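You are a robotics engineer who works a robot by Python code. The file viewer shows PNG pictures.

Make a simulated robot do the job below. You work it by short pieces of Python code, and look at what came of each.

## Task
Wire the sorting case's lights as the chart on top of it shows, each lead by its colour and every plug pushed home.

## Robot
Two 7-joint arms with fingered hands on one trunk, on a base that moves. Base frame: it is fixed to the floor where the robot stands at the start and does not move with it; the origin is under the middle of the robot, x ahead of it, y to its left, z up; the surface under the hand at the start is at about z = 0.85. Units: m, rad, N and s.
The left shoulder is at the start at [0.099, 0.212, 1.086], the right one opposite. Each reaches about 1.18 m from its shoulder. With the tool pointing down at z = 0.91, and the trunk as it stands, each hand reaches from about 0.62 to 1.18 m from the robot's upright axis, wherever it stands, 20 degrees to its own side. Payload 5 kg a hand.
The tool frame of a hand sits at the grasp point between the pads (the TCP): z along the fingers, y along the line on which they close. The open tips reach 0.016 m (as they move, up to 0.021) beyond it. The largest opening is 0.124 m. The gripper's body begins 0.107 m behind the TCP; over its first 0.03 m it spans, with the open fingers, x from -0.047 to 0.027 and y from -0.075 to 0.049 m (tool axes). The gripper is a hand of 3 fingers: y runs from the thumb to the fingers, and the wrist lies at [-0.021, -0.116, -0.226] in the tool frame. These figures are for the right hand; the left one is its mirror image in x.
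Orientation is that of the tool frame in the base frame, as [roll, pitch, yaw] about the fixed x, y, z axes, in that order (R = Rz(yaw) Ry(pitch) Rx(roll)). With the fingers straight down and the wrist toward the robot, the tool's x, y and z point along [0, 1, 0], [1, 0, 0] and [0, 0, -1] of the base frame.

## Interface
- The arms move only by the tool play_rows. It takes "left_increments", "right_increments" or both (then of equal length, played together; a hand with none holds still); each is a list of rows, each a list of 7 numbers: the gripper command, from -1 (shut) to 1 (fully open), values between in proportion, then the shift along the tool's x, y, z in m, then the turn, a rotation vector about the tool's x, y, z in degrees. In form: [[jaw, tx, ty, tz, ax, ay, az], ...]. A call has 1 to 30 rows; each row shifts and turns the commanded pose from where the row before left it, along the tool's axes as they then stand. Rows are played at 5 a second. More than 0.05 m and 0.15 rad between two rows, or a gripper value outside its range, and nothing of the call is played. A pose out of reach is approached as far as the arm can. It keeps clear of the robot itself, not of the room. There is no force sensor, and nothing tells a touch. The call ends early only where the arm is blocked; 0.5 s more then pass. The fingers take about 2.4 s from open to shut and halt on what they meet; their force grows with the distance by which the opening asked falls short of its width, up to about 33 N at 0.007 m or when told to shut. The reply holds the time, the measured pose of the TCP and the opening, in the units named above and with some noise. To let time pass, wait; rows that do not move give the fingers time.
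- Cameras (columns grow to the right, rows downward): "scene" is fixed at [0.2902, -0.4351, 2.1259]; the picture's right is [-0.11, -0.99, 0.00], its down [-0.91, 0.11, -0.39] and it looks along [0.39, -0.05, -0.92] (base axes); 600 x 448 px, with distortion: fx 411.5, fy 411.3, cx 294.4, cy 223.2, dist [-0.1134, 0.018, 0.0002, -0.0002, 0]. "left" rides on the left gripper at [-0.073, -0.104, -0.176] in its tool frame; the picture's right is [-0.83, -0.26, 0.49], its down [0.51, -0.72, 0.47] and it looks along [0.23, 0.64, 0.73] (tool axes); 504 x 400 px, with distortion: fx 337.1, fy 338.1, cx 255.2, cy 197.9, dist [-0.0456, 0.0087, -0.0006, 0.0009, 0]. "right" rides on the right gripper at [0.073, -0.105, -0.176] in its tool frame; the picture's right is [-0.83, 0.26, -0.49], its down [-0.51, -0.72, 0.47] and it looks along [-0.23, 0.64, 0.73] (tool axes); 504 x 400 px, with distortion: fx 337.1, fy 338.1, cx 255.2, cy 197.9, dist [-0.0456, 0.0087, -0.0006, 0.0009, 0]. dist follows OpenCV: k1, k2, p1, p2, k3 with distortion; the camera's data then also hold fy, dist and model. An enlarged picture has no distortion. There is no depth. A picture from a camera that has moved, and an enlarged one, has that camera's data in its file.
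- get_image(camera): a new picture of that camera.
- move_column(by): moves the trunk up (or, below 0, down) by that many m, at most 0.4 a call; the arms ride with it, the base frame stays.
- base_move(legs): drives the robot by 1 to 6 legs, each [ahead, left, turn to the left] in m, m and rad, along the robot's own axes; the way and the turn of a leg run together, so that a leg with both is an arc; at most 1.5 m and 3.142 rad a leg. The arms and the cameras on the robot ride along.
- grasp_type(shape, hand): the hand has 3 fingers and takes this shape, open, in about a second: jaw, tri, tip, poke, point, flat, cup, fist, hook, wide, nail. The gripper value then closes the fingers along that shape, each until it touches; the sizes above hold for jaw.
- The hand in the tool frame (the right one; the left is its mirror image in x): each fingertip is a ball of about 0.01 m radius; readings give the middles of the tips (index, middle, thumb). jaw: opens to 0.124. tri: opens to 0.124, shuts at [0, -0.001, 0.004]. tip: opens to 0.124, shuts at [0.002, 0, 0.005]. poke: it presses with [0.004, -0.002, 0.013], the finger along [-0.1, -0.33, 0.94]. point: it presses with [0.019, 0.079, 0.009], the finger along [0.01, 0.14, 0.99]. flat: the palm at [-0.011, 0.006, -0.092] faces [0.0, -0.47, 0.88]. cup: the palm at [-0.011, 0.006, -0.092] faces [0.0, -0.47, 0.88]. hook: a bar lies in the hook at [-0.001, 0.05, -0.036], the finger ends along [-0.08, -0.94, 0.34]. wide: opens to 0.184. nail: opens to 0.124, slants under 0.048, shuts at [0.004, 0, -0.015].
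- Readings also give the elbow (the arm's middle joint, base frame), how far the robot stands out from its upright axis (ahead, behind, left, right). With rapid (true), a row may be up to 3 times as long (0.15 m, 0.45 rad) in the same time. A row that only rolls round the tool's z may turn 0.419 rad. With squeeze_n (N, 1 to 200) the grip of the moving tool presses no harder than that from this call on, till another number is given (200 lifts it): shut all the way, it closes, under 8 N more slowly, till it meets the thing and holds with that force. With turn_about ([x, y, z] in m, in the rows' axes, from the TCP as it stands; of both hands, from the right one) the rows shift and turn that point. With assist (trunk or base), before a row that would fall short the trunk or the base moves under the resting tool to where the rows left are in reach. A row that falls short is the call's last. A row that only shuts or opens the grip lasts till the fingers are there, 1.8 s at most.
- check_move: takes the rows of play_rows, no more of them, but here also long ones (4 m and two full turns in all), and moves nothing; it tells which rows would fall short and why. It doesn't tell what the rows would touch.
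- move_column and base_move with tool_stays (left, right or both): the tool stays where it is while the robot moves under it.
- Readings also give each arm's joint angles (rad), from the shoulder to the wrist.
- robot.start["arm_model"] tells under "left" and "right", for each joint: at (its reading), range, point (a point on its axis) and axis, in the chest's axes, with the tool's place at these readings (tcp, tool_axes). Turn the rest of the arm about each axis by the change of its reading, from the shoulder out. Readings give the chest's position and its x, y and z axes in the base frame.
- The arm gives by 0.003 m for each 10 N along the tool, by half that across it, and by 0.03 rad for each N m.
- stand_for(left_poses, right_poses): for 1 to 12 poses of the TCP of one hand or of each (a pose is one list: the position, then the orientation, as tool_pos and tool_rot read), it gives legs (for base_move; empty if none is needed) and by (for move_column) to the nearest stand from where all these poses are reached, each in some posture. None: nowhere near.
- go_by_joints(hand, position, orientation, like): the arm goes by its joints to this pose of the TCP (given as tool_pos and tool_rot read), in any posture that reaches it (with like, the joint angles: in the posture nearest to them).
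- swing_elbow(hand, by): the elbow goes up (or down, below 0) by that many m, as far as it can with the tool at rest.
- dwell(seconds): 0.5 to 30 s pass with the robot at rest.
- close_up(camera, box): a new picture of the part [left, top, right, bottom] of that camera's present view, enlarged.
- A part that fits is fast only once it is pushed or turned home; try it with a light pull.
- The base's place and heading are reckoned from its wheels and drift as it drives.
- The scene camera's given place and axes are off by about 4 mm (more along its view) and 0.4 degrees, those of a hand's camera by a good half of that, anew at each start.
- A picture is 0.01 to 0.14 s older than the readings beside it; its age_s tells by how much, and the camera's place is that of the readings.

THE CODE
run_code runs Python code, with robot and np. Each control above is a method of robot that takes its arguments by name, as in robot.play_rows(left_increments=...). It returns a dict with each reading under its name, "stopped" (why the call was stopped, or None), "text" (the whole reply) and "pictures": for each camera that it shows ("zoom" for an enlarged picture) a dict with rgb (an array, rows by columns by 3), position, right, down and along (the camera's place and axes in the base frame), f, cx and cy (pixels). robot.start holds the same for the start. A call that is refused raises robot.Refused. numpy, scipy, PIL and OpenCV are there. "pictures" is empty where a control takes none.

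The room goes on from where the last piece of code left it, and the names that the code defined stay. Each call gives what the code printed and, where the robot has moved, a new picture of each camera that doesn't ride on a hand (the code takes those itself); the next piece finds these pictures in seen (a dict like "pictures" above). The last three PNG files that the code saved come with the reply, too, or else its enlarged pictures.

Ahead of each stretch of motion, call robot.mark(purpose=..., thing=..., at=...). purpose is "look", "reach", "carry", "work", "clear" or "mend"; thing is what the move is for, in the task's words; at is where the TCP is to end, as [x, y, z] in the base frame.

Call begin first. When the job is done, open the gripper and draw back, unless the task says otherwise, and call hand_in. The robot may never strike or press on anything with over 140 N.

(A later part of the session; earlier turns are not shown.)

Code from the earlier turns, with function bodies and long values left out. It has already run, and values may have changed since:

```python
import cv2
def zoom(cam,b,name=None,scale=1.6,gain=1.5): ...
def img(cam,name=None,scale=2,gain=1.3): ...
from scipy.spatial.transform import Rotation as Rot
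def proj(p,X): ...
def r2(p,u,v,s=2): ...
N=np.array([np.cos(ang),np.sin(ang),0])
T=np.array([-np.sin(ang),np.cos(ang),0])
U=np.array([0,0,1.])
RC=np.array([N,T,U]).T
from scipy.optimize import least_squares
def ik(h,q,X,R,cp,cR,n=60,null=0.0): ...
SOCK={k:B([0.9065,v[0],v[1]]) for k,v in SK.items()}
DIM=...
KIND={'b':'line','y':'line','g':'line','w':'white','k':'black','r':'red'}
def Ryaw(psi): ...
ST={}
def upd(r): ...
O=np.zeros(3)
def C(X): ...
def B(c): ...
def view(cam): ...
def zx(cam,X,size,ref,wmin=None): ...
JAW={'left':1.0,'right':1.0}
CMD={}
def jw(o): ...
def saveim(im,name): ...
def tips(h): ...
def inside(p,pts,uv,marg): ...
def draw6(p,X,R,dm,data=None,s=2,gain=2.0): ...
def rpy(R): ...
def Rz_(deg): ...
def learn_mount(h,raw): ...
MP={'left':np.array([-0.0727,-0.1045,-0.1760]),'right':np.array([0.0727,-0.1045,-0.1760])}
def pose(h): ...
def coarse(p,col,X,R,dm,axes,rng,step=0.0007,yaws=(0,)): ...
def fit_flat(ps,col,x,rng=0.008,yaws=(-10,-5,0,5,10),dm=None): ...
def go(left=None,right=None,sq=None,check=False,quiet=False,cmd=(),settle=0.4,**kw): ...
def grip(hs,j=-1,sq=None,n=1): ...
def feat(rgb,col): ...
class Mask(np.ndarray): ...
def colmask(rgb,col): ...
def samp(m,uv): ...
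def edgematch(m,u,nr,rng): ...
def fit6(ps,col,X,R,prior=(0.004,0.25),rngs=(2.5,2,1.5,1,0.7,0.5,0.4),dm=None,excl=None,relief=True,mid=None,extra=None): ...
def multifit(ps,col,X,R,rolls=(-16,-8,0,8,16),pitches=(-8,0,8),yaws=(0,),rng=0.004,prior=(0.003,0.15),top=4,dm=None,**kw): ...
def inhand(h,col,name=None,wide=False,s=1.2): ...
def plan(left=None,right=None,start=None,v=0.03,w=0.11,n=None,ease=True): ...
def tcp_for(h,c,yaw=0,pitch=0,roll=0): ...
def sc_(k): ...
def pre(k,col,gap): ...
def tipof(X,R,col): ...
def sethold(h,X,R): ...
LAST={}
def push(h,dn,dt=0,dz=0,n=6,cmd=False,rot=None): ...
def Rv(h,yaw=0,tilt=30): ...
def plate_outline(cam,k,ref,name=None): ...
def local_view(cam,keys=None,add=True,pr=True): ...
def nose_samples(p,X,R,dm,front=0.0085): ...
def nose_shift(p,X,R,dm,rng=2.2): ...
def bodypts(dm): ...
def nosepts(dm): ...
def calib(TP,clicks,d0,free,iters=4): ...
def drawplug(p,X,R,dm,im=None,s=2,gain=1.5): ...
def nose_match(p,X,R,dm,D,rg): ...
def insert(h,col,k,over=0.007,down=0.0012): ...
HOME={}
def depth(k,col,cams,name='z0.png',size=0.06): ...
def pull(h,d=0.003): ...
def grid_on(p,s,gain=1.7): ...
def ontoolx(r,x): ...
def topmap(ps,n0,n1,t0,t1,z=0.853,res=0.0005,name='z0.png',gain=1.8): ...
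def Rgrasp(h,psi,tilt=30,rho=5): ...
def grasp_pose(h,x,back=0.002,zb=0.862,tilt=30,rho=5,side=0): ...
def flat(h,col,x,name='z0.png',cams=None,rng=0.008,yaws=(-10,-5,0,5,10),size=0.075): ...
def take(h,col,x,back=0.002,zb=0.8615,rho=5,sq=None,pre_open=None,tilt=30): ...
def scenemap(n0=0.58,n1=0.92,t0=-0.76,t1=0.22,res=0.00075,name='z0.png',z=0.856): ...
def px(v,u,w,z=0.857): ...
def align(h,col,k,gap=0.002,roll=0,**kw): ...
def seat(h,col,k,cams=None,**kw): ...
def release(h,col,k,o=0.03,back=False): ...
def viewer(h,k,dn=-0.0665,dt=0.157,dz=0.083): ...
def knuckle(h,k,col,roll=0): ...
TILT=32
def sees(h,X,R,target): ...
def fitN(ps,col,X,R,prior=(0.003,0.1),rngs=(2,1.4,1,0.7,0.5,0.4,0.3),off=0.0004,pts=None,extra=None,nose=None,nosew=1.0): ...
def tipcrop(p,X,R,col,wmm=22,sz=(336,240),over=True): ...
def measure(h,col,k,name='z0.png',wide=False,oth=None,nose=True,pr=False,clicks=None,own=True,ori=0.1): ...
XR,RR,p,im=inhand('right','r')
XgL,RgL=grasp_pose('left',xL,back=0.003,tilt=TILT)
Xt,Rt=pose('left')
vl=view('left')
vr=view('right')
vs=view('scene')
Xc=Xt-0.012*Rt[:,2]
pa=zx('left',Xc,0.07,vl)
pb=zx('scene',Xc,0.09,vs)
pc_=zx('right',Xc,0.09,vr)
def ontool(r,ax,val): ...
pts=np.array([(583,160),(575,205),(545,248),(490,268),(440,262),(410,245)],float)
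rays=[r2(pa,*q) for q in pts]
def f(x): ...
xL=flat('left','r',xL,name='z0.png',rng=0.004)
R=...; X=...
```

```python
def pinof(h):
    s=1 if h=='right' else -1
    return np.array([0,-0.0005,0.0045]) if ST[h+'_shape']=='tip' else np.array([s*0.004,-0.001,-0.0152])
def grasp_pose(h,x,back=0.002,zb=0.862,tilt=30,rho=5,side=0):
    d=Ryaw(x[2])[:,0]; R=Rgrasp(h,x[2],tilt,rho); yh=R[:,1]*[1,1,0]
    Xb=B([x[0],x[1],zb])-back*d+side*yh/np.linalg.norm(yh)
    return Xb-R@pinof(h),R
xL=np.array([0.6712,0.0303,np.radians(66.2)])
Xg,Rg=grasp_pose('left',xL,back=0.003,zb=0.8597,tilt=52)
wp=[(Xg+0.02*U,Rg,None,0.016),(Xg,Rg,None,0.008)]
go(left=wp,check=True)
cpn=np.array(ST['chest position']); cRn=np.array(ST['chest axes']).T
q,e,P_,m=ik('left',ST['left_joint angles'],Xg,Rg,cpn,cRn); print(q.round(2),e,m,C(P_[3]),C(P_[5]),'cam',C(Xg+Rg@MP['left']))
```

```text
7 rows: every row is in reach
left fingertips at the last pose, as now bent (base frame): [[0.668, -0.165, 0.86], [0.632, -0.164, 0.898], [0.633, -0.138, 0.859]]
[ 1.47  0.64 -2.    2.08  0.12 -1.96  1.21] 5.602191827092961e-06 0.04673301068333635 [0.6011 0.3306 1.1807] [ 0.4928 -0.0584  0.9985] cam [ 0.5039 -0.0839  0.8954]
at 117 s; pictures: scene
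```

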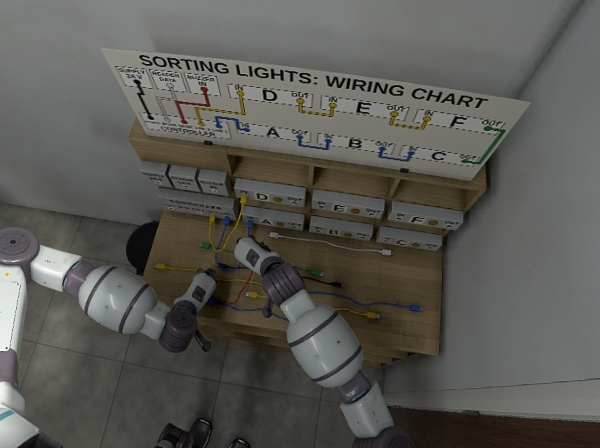

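```python
take('left','r',xL,sq=18,pre_open=0.022,zb=0.8597,back=0.003,tilt=52)
def ownpic(h,s=1.2):
    Xt,Rt=pose(h); v_=view(h); return grid_on(zx(h,Xt+Rt@pinof(h),0.05,v_),s,2.0)
a1=ownpic('left')
X,R=CMD['left']; go(left=[(X+0.016*U,R)],v=0.008,cmd=('left',)); print(ST['left_fingertips'])
a2=ownpic('left'); saveim(np.hstack([a1,a2]),'z0.png')
```

```text
l 6 rows; err mm [-0.6  0.7  2.2] deg [ 0.15 -0.38 -0.17] open 0.0235 q [ 1.46  0.64 -2.    2.08  0.11 -1.96  1.21] elb [0.6  0.33 1.18]
[[0.6898, 0.02, 0.8619], [0.6518, 0.036, 0.8622]]
l open 0.0086 tips [-0.0058, 0.0117, -0.015] [-0.0033, -0.0155, -0.0182] dev [-0.1  0.3  2.3]
[[0.6811, 0.0218, 0.8616], [0.6556, 0.0321, 0.8629]]
l 3 rows; err mm [-1.7  0.8 -1.1] deg [ 0.08 -0.2  -0.41] open 0.0066 q [ 1.48  0.65 -1.99  2.11  0.12 -1.97  1.19] elb [0.6  0.33 1.19]
[[-0.0062, 0.0117, -0.0142], [0.0119, -0.0028, -0.0708], [-0.0026, -0.0165, -0.0159]]
at 121 s; pictures: scene, z0.png
```

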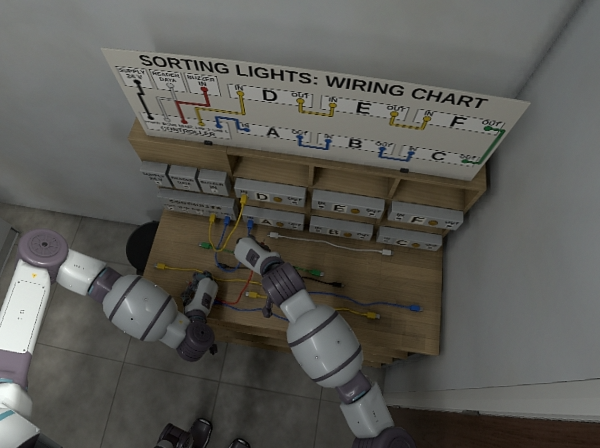

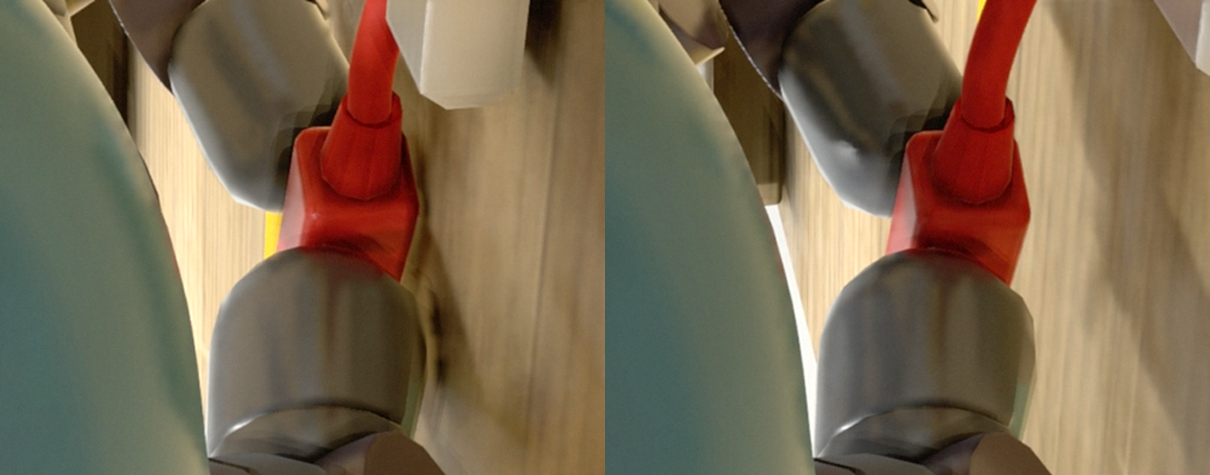

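```python
X,R,p,im=inhand('left','r')
upd(robot.dwell(seconds=2)); print(ST['left_opening'])
X,R,p,im2=inhand('left','r'); saveim(np.hstack([im,im2]),'z0.png')
```

```text
l plug [0.667  0.0304 0.8704] [ 5.2 -4.6 74.7] tips in plug [[-3.9, -13.9, 4.5], [1.4, 14.0, 2.9]] {'n': 56, 'med': 0.021, 'sd': array([0.19, 0.14, 0.05, 0.3 , 0.28, 0.94])}
0.0066
l plug [0.6669 0.0305 0.8702] [ 5.2 -4.7 75. ] tips in plug [[-4.0, -13.9, 4.6], [1.5, 14.0, 2.9]] {'n': 54, 'med': 0.02, 'sd': array([0.17, 0.16, 0.05, 0.32, 0.25, 0.94])}
at 123 s; pictures: scene, z0.png
```

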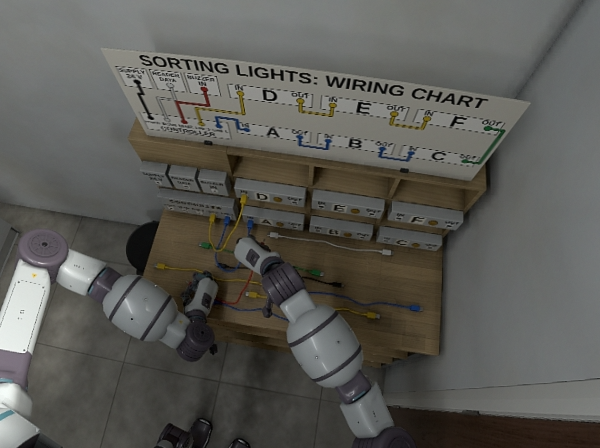

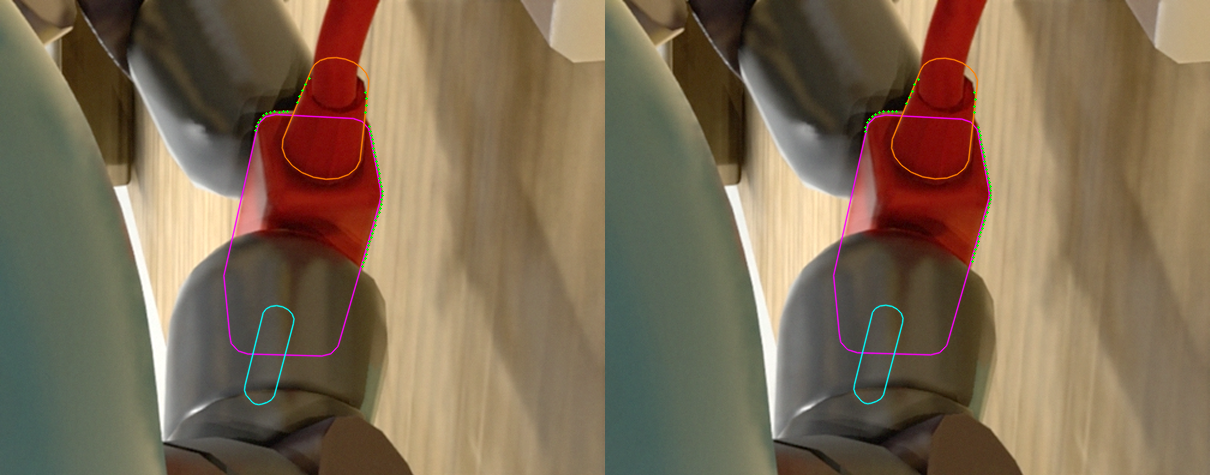

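```python
sethold('left',X,RC@Rot.from_euler('xyz',[4,-3,67],degrees=True).as_matrix())
WL=[tcp_for('left',[0.68,0.04,0.92],50),tcp_for('left',[0.74,0.072,0.945],14),tcp_for('left',[0.815,0.068,0.915],0),tcp_for('left',pre('BUZZ','r',0.009))]
robot.mark(purpose='carry',thing='red plug to BUZZ',at=WL[-1][0].tolist())
go(left=WL,v=0.025)
X,R=measure('left','r','BUZZ',oth=['right','scene'],own=False)
```

```text
l 17 rows; err mm [-0.   1.9  1.6] deg [ 0.01 -0.31  0.18] open 0.0065 q [ 1.55  1.1  -1.88  1.78 -0.68 -0.19  1.1 ] elb [0.51 0.52 1.26]
  two [-1.3  1.  -0.2] tip [-8.1  0.5 -0.3] [56, 40, 0] 93
  nose 1 shift mm [-1.6  1.3] score 0.35 0.28
  nose 2 shift mm [ 0.8 -0.1] score 0.51 0.49
l BUZZ plug [-2.1  0.8 -0.9] tip-sock [-8.1 -0.1 -0.2] tips [[-3.2, -13.7, 5.8], [-1.7, 15.0, 6.2]] [56, 47, 21] 111 [-0.   0.1  0.  -0.1  0.2  0.1]
at 128 s; pictures: scene, z0.png
```

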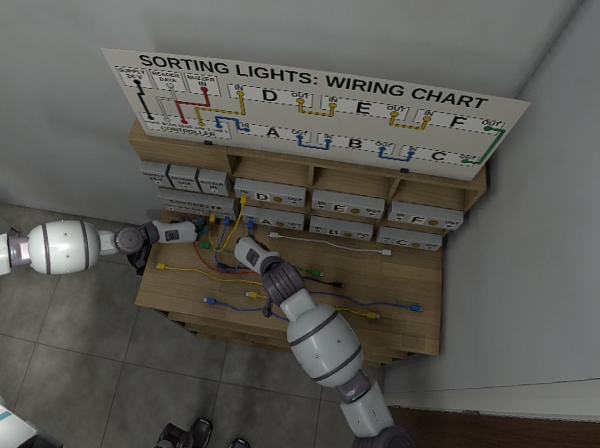

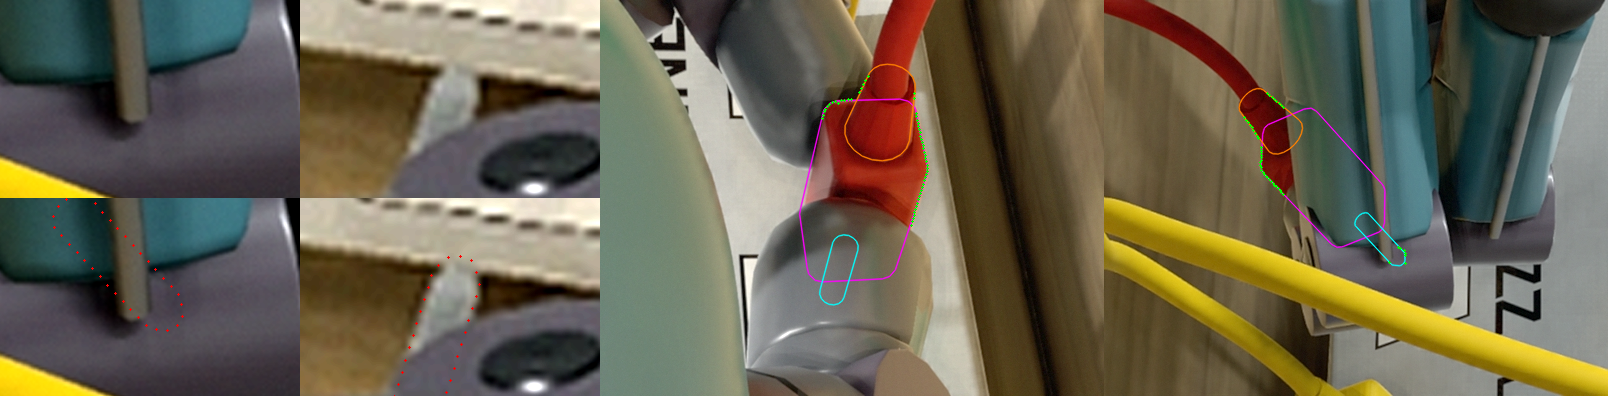

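```python
ok=align('left','r','BUZZ',gap=0.002,roll=rpy(LAST['R'])[0],oth=['right','scene'],own=False,nose=[2]); print(ok)
```

```text
l 2 rows; err mm [ 1.4 -0.5 -1.9] deg [ 0.09  0.42 -0.06] open 0.0066 q [ 1.56  1.09 -1.88  1.77 -0.67 -0.21  1.09] elb [0.51 0.51 1.26]
  two [-1.9  1.4 -1.7] tip [-1.3 -1.7 -1. ] [54, 39, 0] 80
  nose 2 shift mm [ 0.4 -1.6] score 0.37 0.36
l BUZZ plug [-1.9  1.4 -1.7] tip-sock [-1.2 -1.7 -1. ] tips [[-2.3, -13.2, 4.4], [-1.6, 15.5, 4.8]] [55, 39, 13] 92 [-0.  -0.  -0.1 -0.   0.1 -0. ]
False
at 129 s; pictures: scene, z0.png
```

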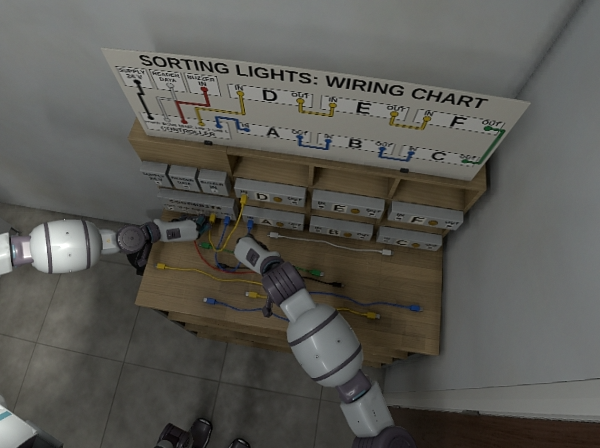

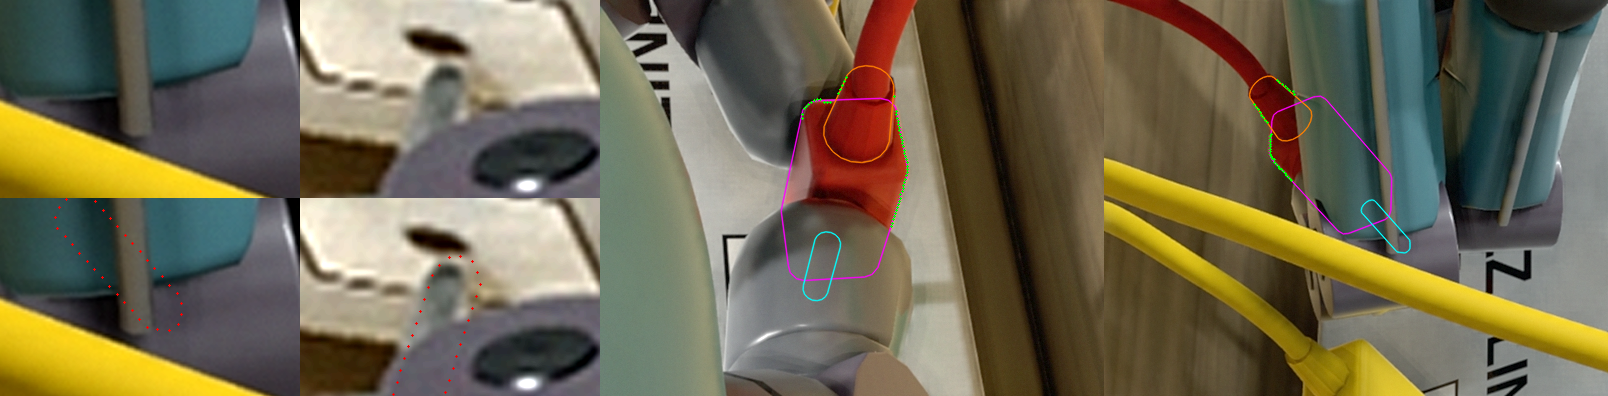

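```python
X,R=measure('left','r','BUZZ',oth=['right','scene'],own=False,nose=False,clicks={2:(147,68)})
def feed(h,col,k,dep):
    e=(tipof(LAST['X'],LAST['R'],col)-SOCK[k])@RC; X,R=pose(h); X1=X-e[1]*T-e[2]*U; dn=-e[0]
    go(**{h:[(X1+max(dn-0.0015,0.0)*N,R,None,0.001),(X1+(dn+dep)*N,R,None,0.002)]},ease=False); HOME[h]=(X1+(dn+DIM[KIND[col]]['nl'])*N,R)
def peek(k,cams,name='z1.png',size=0.05):
    saveim(np.hstack([cv2.resize(grid_on(zx(c_,SOCK[k]-0.012*N,size,view(c_),wmin=30),2),(520,400),interpolation=cv2.INTER_AREA) for c_ in cams]),name)
feed('left','r','BUZZ',0.006)
g=depth('BUZZ','r',['left','right'],name='z2.png'); peek('BUZZ',['scene'])
```

```text
two [-1.5  1.4 -1.4] tip [-1.6 -1.4 -1. ] [54, 39, 0] 81
l BUZZ plug [-1.5  1.4 -1.4] tip-sock [-1.6 -1.4 -1. ] tips [[-2.0, -13.4, 4.5], [-1.2, 15.3, 4.7]] [54, 39, 0] 81 [-0.1  0.1  0.1  0.3 -0.2  0.3]
l 6 rows; err mm [-2.1 -0.3  0.8] deg [-0.02 -0.05  0.03] open 0.0074 q [ 1.55  1.09 -1.87  1.76 -0.67 -0.2   1.09] elb [0.51 0.51 1.26]
BUZZ gap mm 16.31 each [15.2, 6.4] [26.9 -0.2 -0.1] [21, 3] 12 [-0.1 -0.1 -0.   0. ]
at 131 s; pictures: scene, z0.png, z2.png, z1.png
```

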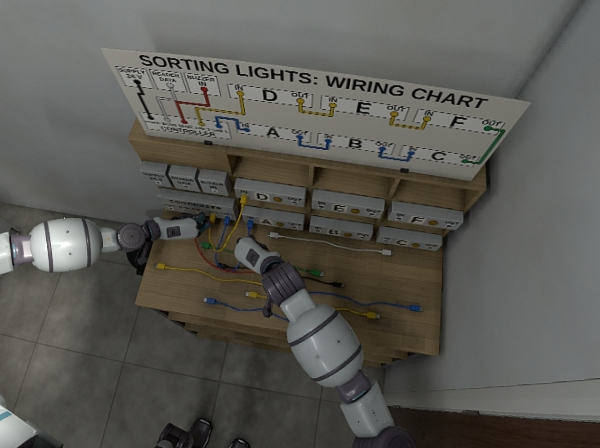

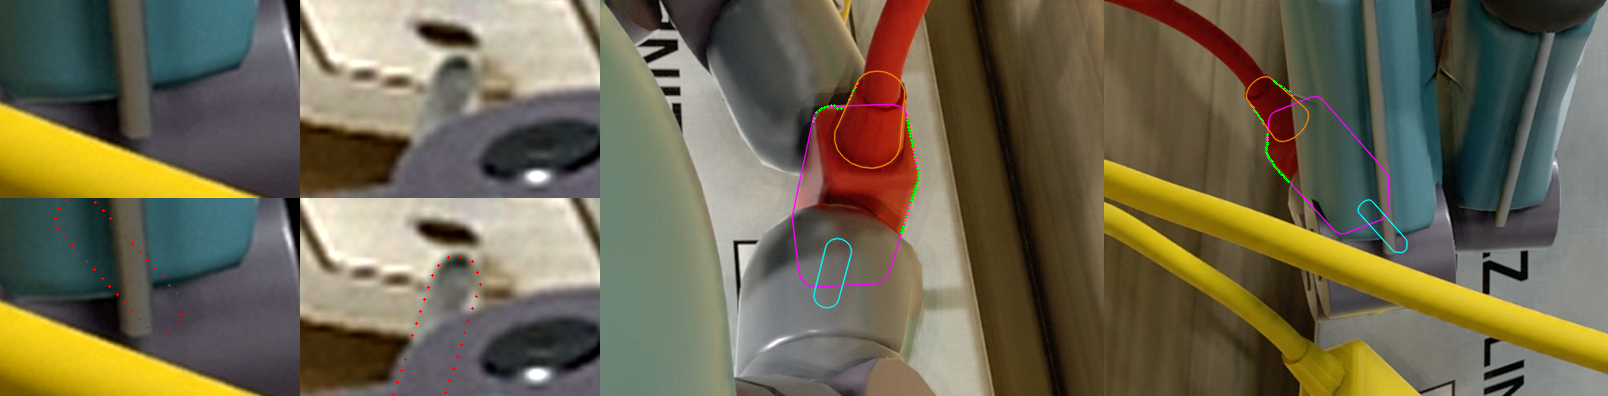

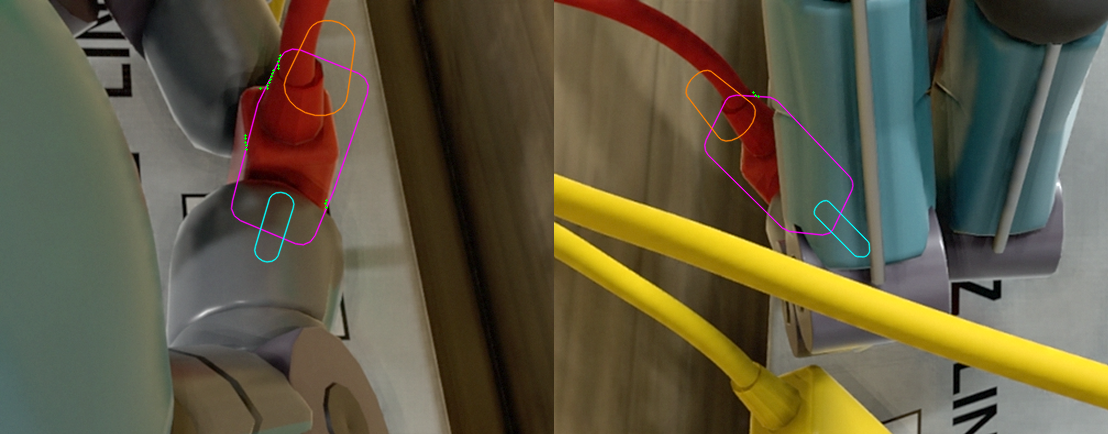

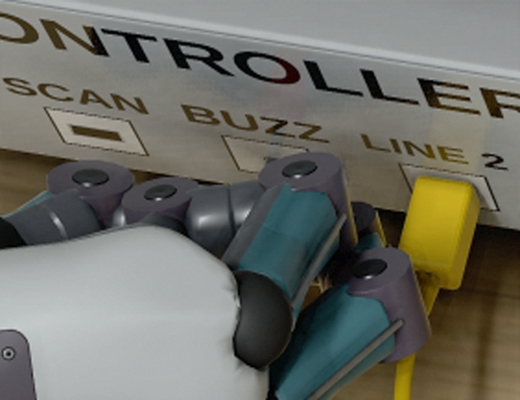

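```python
X,R=measure('left','r','BUZZ',oth=['right','scene'],own=False,nose=False)
```

```text
two [-1.2  2.9 -0.5] tip [ 3.3 -0.2  0.2] [52, 36, 0] 75
l BUZZ plug [-1.2  2.9 -0.5] tip-sock [ 3.3 -0.2  0.2] tips [[-1.7, -12.9, 4.4], [-2.0, 14.2, 4.3]] [52, 36, 0] 75 [-0.1  0.1 -0.2  0.1  0.   0. ]
at 131 s; pictures: z0.png
```

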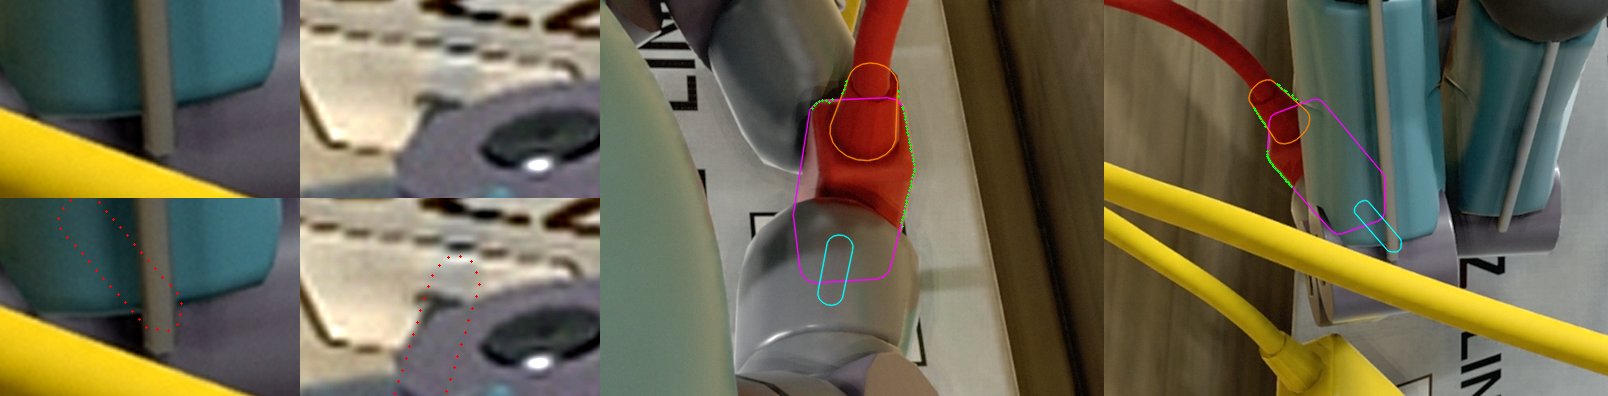

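```python
X,R=HOME['left']; Xc,_=CMD['left']
go(left=[(Xc-0.0014*U+0.001*N,R,None,0.001),(X+0.007*N-0.0022*U,R,None,0.003)],cmd=('left',),ease=False,sq=26)
X,R=measure('left','r','BUZZ',oth=['right'],own=False,nose=False)
```

```text
l 7 rows; err mm [-6.7 -1.   2.1] deg [ 0.06 -0.07 -0.14] open 0.0066 q [ 1.54  1.08 -1.84  1.72 -0.68 -0.17  1.1 ] elb [0.52 0.51 1.26]
  two [-2.2  0.4  1.4] tip [13.5  0.9  0.6] [54, 36] 82
l BUZZ plug [-2.2  0.4  1.4] tip-sock [13.5  0.9  0.6] tips [[-0.7, -13.7, 3.4], [-1.3, 13.2, 4.4]] [54, 36] 82 [-0.1  0.1 -0.1 -0.1]
at 133 s; pictures: scene, z0.png
```

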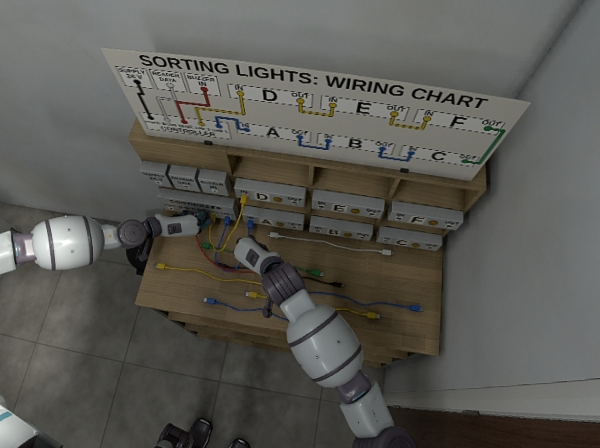

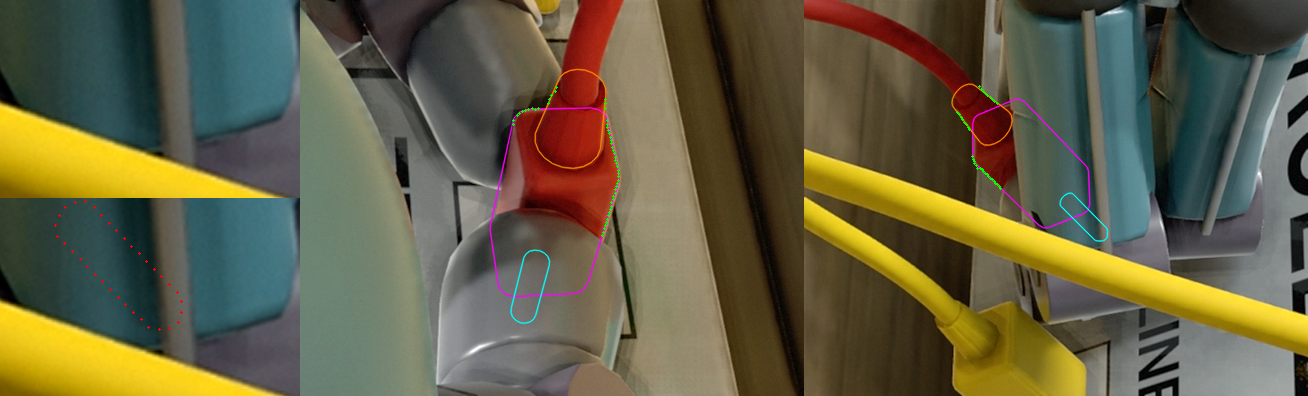

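```python
pull('left',0.002)
X,R=measure('left','r','BUZZ',oth=['right'],own=False,nose=False,name='z1.png')
def carve(col,cams,box,step=0.003):
    g=np.stack(np.meshgrid(*[np.arange(a_,b_,step) for a_,b_ in box],indexing='ij'),-1).reshape(-1,3); W=g@RC.T+O; ok=np.ones(len(g),bool)
    for p in cams:
        m=np.asarray(colmask(p['rgb'],col)); uv=proj(p,W); H_,W_=m.shape
        ok&=(samp(m,uv)>0)&(uv[:,0]>0)&(uv[:,0]<W_)&(uv[:,1]>0)&(uv[:,1]<H_)
    return g[ok]
vs=view('scene'); pts=carve('y',[zx('scene',B([0.82,-0.05,0.98]),0.25,vs),view('right')],[(0.72,0.89),(-0.14,0.04),(0.88,1.09)])
for z_ in np.arange(0.88,1.09,0.02):
    s_=pts[(pts[:,2]>=z_)&(pts[:,2]<z_+0.02)]
    if len(s_): print(round(z_,2),len(s_),s_.min(0)[:2].round(3),s_.max(0)[:2].round(3))
```

```text
l 2 rows; err mm [1.9 0.4 1.4] deg [-0.08 -0.13  0.21] open 0.0044 q [ 1.54  1.09 -1.85  1.74 -0.67 -0.18  1.09] elb [0.51 0.51 1.26]
  two [-0.6  0.4  0.3] tip [13.3  0.7  0.6] [52, 34] 77
l BUZZ plug [-0.6  0.4  0.3] tip-sock [13.3  0.7  0.6] tips [[-2.4, -13.3, 4.0], [-1.9, 14.3, 5.4]] [52, 34] 77 [-0.2  0.1 -0.2  0. ]
0.88 111 [0.792 0.001] [0.888 0.019]
0.9 259 [ 0.786 -0.023] [0.888 0.016]
0.92 100 [ 0.771 -0.044] [0.888 0.013]
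0.94 211 [ 0.768 -0.065] [0.888 0.01 ]
0.96 97 [ 0.768 -0.074] [ 0.879 -0.005]
0.98 25 [ 0.759 -0.089] [ 0.789 -0.068]
1.0 20 [ 0.753 -0.098] [ 0.801 -0.074]
1.02 13 [ 0.798 -0.089] [ 0.807 -0.083]
at 134 s; pictures: scene, z1.png
```

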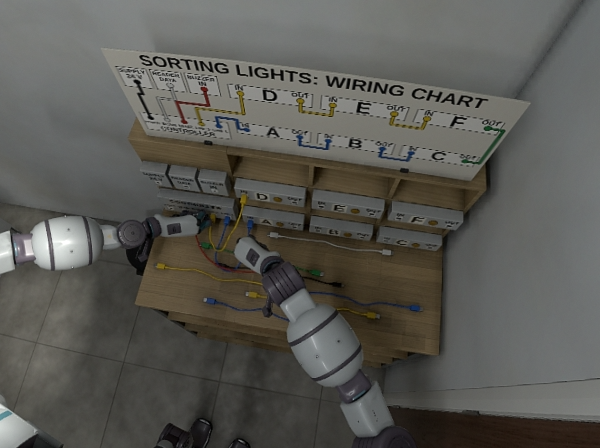

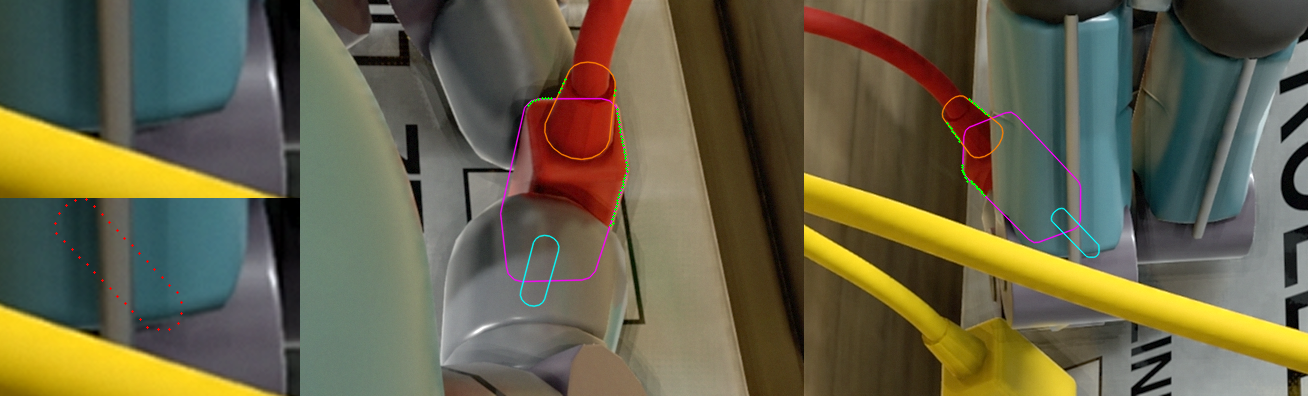

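```python
X,R=release('left','r','BUZZ',o=0.024)
robot.mark(purpose='carry',thing='red plug to BUZZER IN',at=tcp_for('right',pre('BZR','r',0.008))[0].tolist())
Xv,Rv_=viewer('left','BZR',dz=0.09); Xv=Xv+0.008*Rv_[:,2]; print(sees('left',Xv,Rv_,SOCK['BZR']))
WL=[(X+0.035*U-0.015*N+0.003*T,R),(B([0.835,0.125,1.0]),Rv('left',0,42)),(B([0.84,0.134,1.10]),Rv('left',0,33),jw(0.05)),(Xv,Rv_)]
WR=[tcp_for('right',[0.777,-0.172,1.015],-17),tcp_for('right',[0.762,-0.12,1.072],-10),tcp_for('right',[0.805,-0.038,1.10],-2),tcp_for('right',pre('BZR','r',0.010))]
go(left=WL,right=WR,v=0.028)
X,R=measure('right','r','BZR',oth=['left','scene'],own=False,nose=False)
```

```text
clear 8 mm, px 254,186, dist 0.39, az -51, el 31
l 14 rows; err mm [0.4 2.5 1.2] deg [-0.13  0.19 -0.09] open 0.0499 q [ 2.38  1.27 -2.15  1.93  1.81 -0.65 -0.92] elb [0.45 0.57 1.41]
r 14 rows; err mm [0.9 1.2 0.9] deg [-0.19 -0.36  0.27] open 0.0 q [ 1.4   0.3  -1.11  1.56  1.27 -0.92 -0.89] elb [ 0.43 -0.45  1.16]
Traceback (most recent call last):
  File "code92", line 7, in <module>
    X,R=measure('right','r','BZR',oth=['left','scene'],own=False,nose=False)
        ~~~~~~~^^^^^^^^^^^^^^^^^^^^^^^^^^^^^^^^^^^^^^^^^^^^^^^^^^^^^^^^^^^^^
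  File "code78", line 66, in measure
    X,R,q,data,ofs=fitN(ps,col,X,R,prior=(0.003,ori),rngs=(1.2,0.9,0.7,0.5,0.4,0.3),extra=ex,off=0.0003,pts=pts)
                   ~~~~^^^^^^^^^^^^^^^^^^^^^^^^^^^^^^^^^^^^^^^^^^^^^^^^^^^^^^^^^^^^^^^^^^^^^^^^^^^^^^^^^^^^^^^^^
  File "code78", line 37, in fitN
    so=least_squares(res,x,x_scale=[.001]*3+[.05]*3+[.001]*(len(x)-6)); x=so.x
  File "code78", line 31, in res
    X,R=un(x); r_=np.concatenate([((proj(p,X+of(x,i)+m3@R.T)-tu)*nr).sum(1)/mm/max(sg,0.35/mm) for p,m3,tu,nr,mm,i in data])
                  ~~~~~~~~~~~~~~^^^^^^^^^^^^^^^^^^^^^^^^^^^^^^^^^^^^^^^^^^^^^^^^^^^^^^^^^^^^^^^^^^^^^^^^^^^^^^^^^^^^^^^^^^^^
ValueError: need at least one array to concatenate
at 139 s; pictures: scene, 1773_zoom.png, 1774_zoom.png, 1775_zoom.png
```

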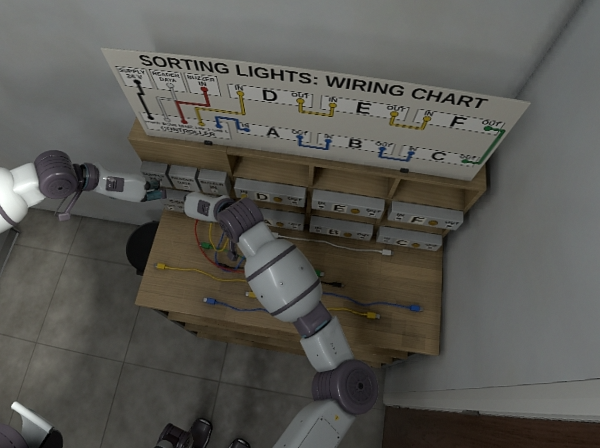

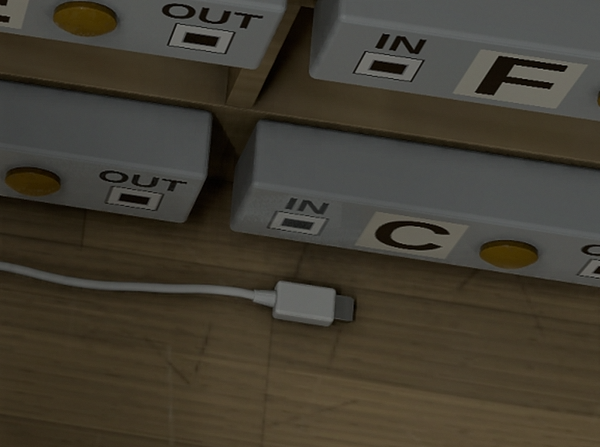

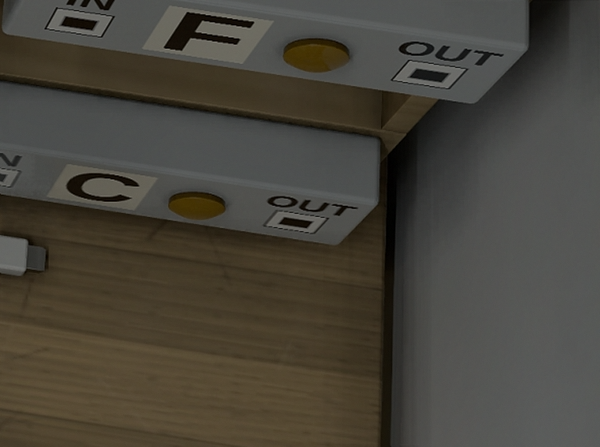

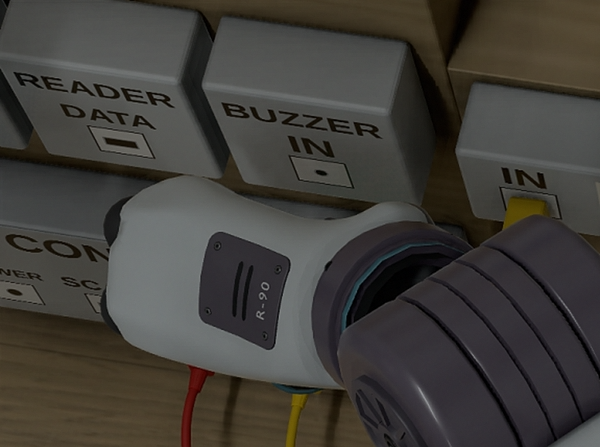

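```python
a_=img('left','z0.png',2,1.7); b_=img('right','z1.png',2,1.7)
pz=zoom('scene',[180,200,300,310],'z2.png',1.6,1.9)
```

```text
at 139 s; pictures: z0.png, z1.png, z2.png
```

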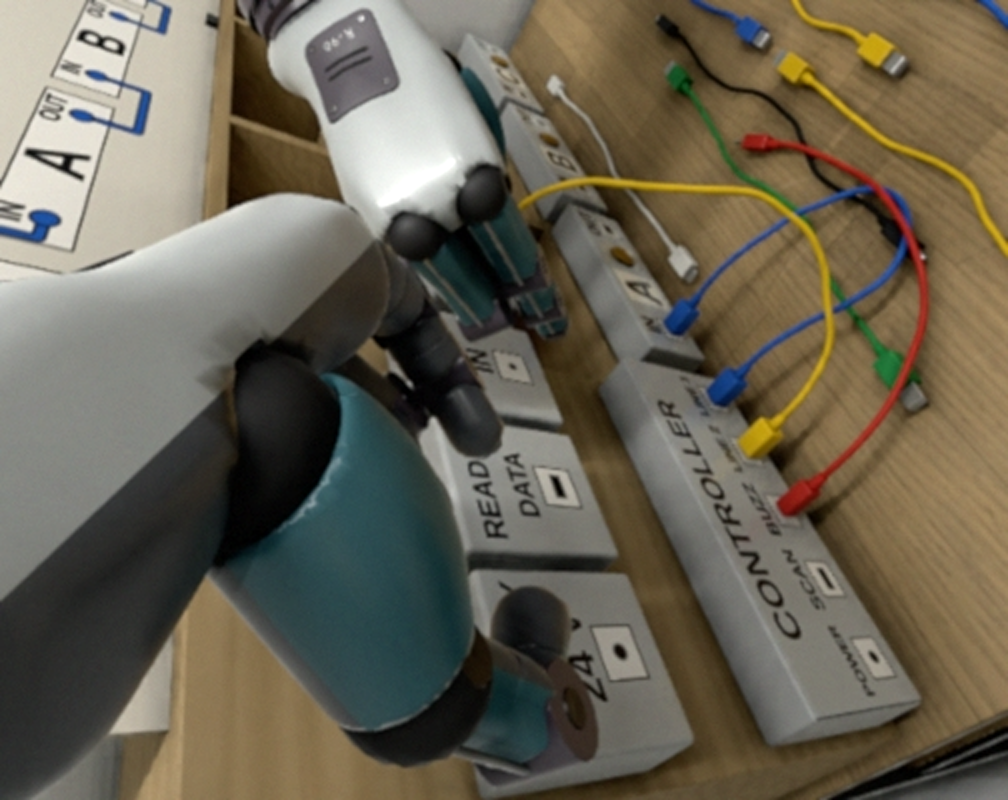

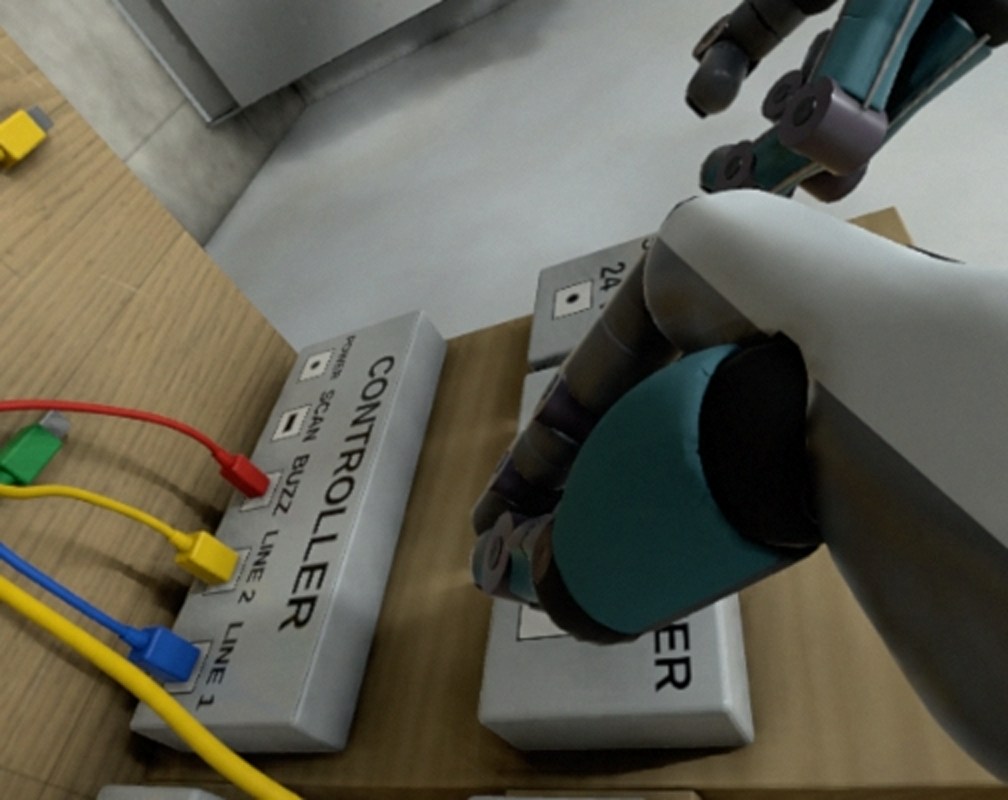

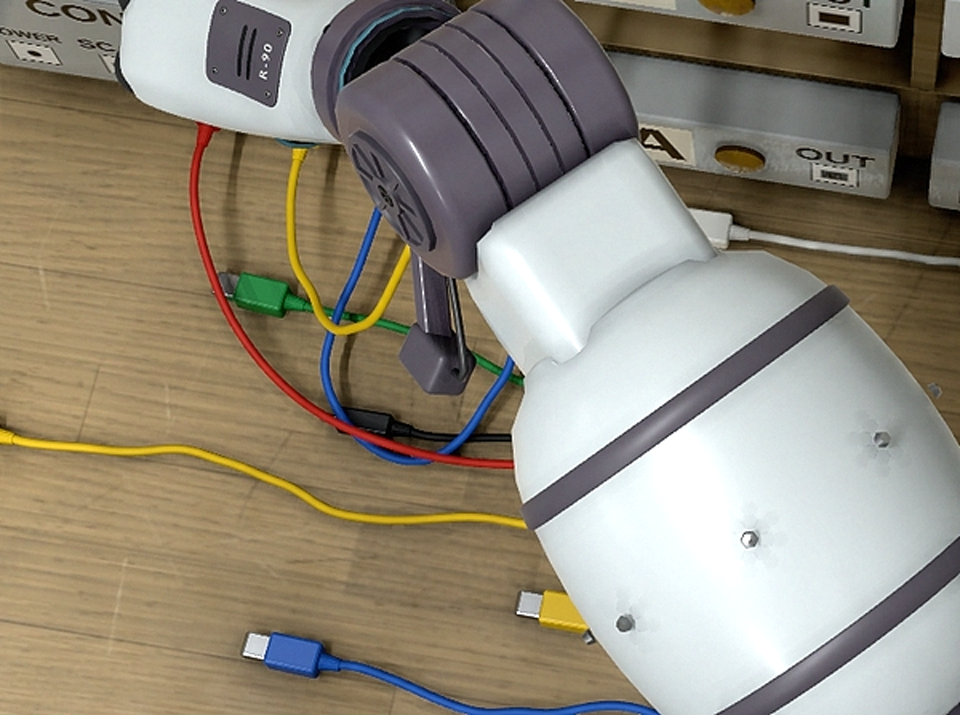

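```python
vl=local_view('left',pr=False)
c0=px(vl,378.5,71.5,0.857); c1=px(vl,398,73,0.860); print(c0,c1)
p=zx('left',B(c0),0.10,vl); 
for z_ in(0.856,0.860,0.865,0.872):
    c_=px(vl,378.5,71.5,z_); X,R,q,data=multifit([p],'r',B(c_),Ryaw(np.arctan2(c0[1]-c1[1],c0[0]-c1[0])),rolls=(-30,-15,0,15,30,45),pitches=(0,15),yaws=(-10,0,10),prior=(0.0005,0.3)); print(C(X),rpy(R),q['n'],q['med'])
saveim(draw6(p,X,R,DIM['red'],None,s=2,gain=1.8),'z0.png')
```

```text
[ 0.7707 -0.2052  0.857 ] [ 0.7528 -0.1655  0.86  ]
[ 0.771  -0.2063  0.8548] [  0.4   3.6 -64. ] 81 0.03
[ 0.7703 -0.2019  0.8588] [  0.8   4.2 -64.1] 82 0.033
[ 0.7695 -0.1969  0.8645] [ -5.7  12.2 -66.9] 78 0.053
[ 0.7677 -0.1888  0.8708] [ -7.5   5.4 -64.7] 73 0.045
at 139 s; pictures: z0.png
```

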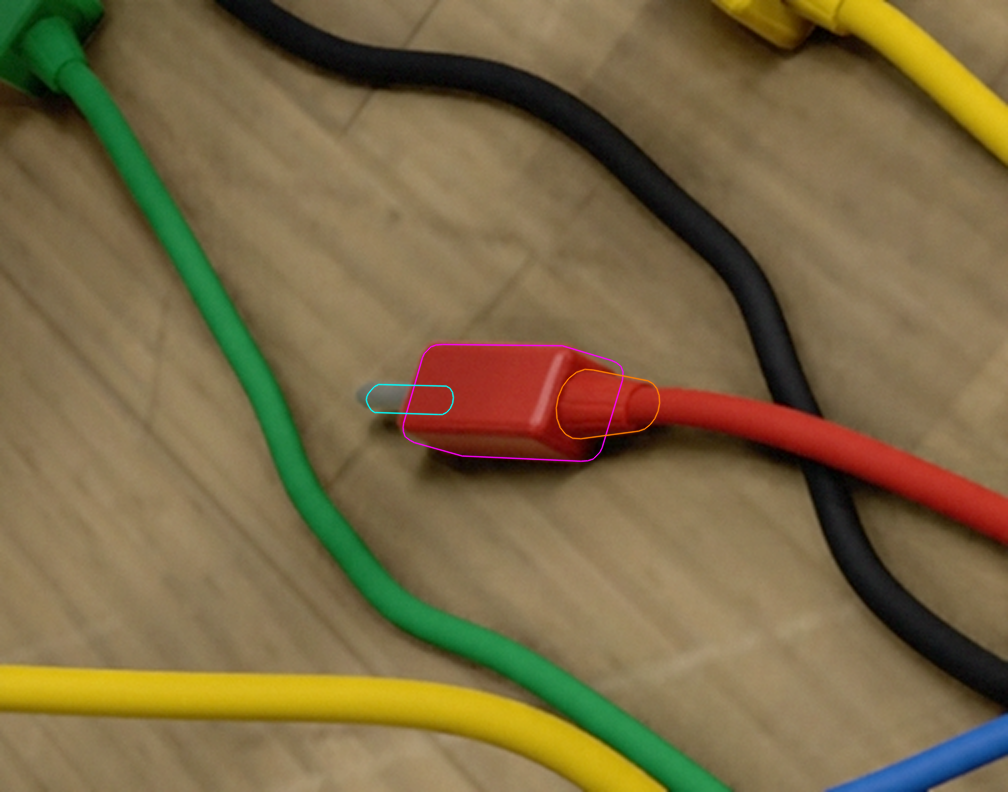

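```python
xR=np.array([0.771,-0.205,np.radians(-64)])
XgR,RgR=grasp_pose('right',xR,back=0.003,zb=0.8593,tilt=55)
robot.mark(purpose='mend',thing='red lead, dropped right plug',at=XgR.tolist())
X,R=pose('right')
WR=[(B([0.79,-0.035,1.11]),R,jw(0.015)),(B([0.735,-0.15,1.07]),Rv('right',-25,40),jw(0.024)),(B([0.745,-0.215,0.96]),Rgrasp('right',np.radians(-58),52)),(XgR+0.024*U,RgR)]
go(right=WR,check=True); go(right=WR)
xR=flat('right','r',xR,cams=['right','left'],rng=0.006)
saveim(np.hstack([np.clip(view(h)['rgb']*1.6,0,255).astype(np.uint8) for h in('left','right')]),'z1.png')
```

```text
19 rows: every row is in reach
right fingertips at the last pose, as now bent (base frame): [[0.692, -0.396, 0.879], [0.669, -0.347, 0.936], [0.679, -0.4, 0.883]]
r 19 rows; err mm [-0.3  0.4 -0.9] deg [ 0.3   0.29 -0.1 ] open 0.0234 q [ 0.95  0.38 -1.23  1.81 -0.34 -1.37  0.25] elb [ 0.3  -0.44  1.  ]
flat r [ 0.7731 -0.2065] -62.1 79 0.64
at 144 s; pictures: scene, z0.png, z1.png
```

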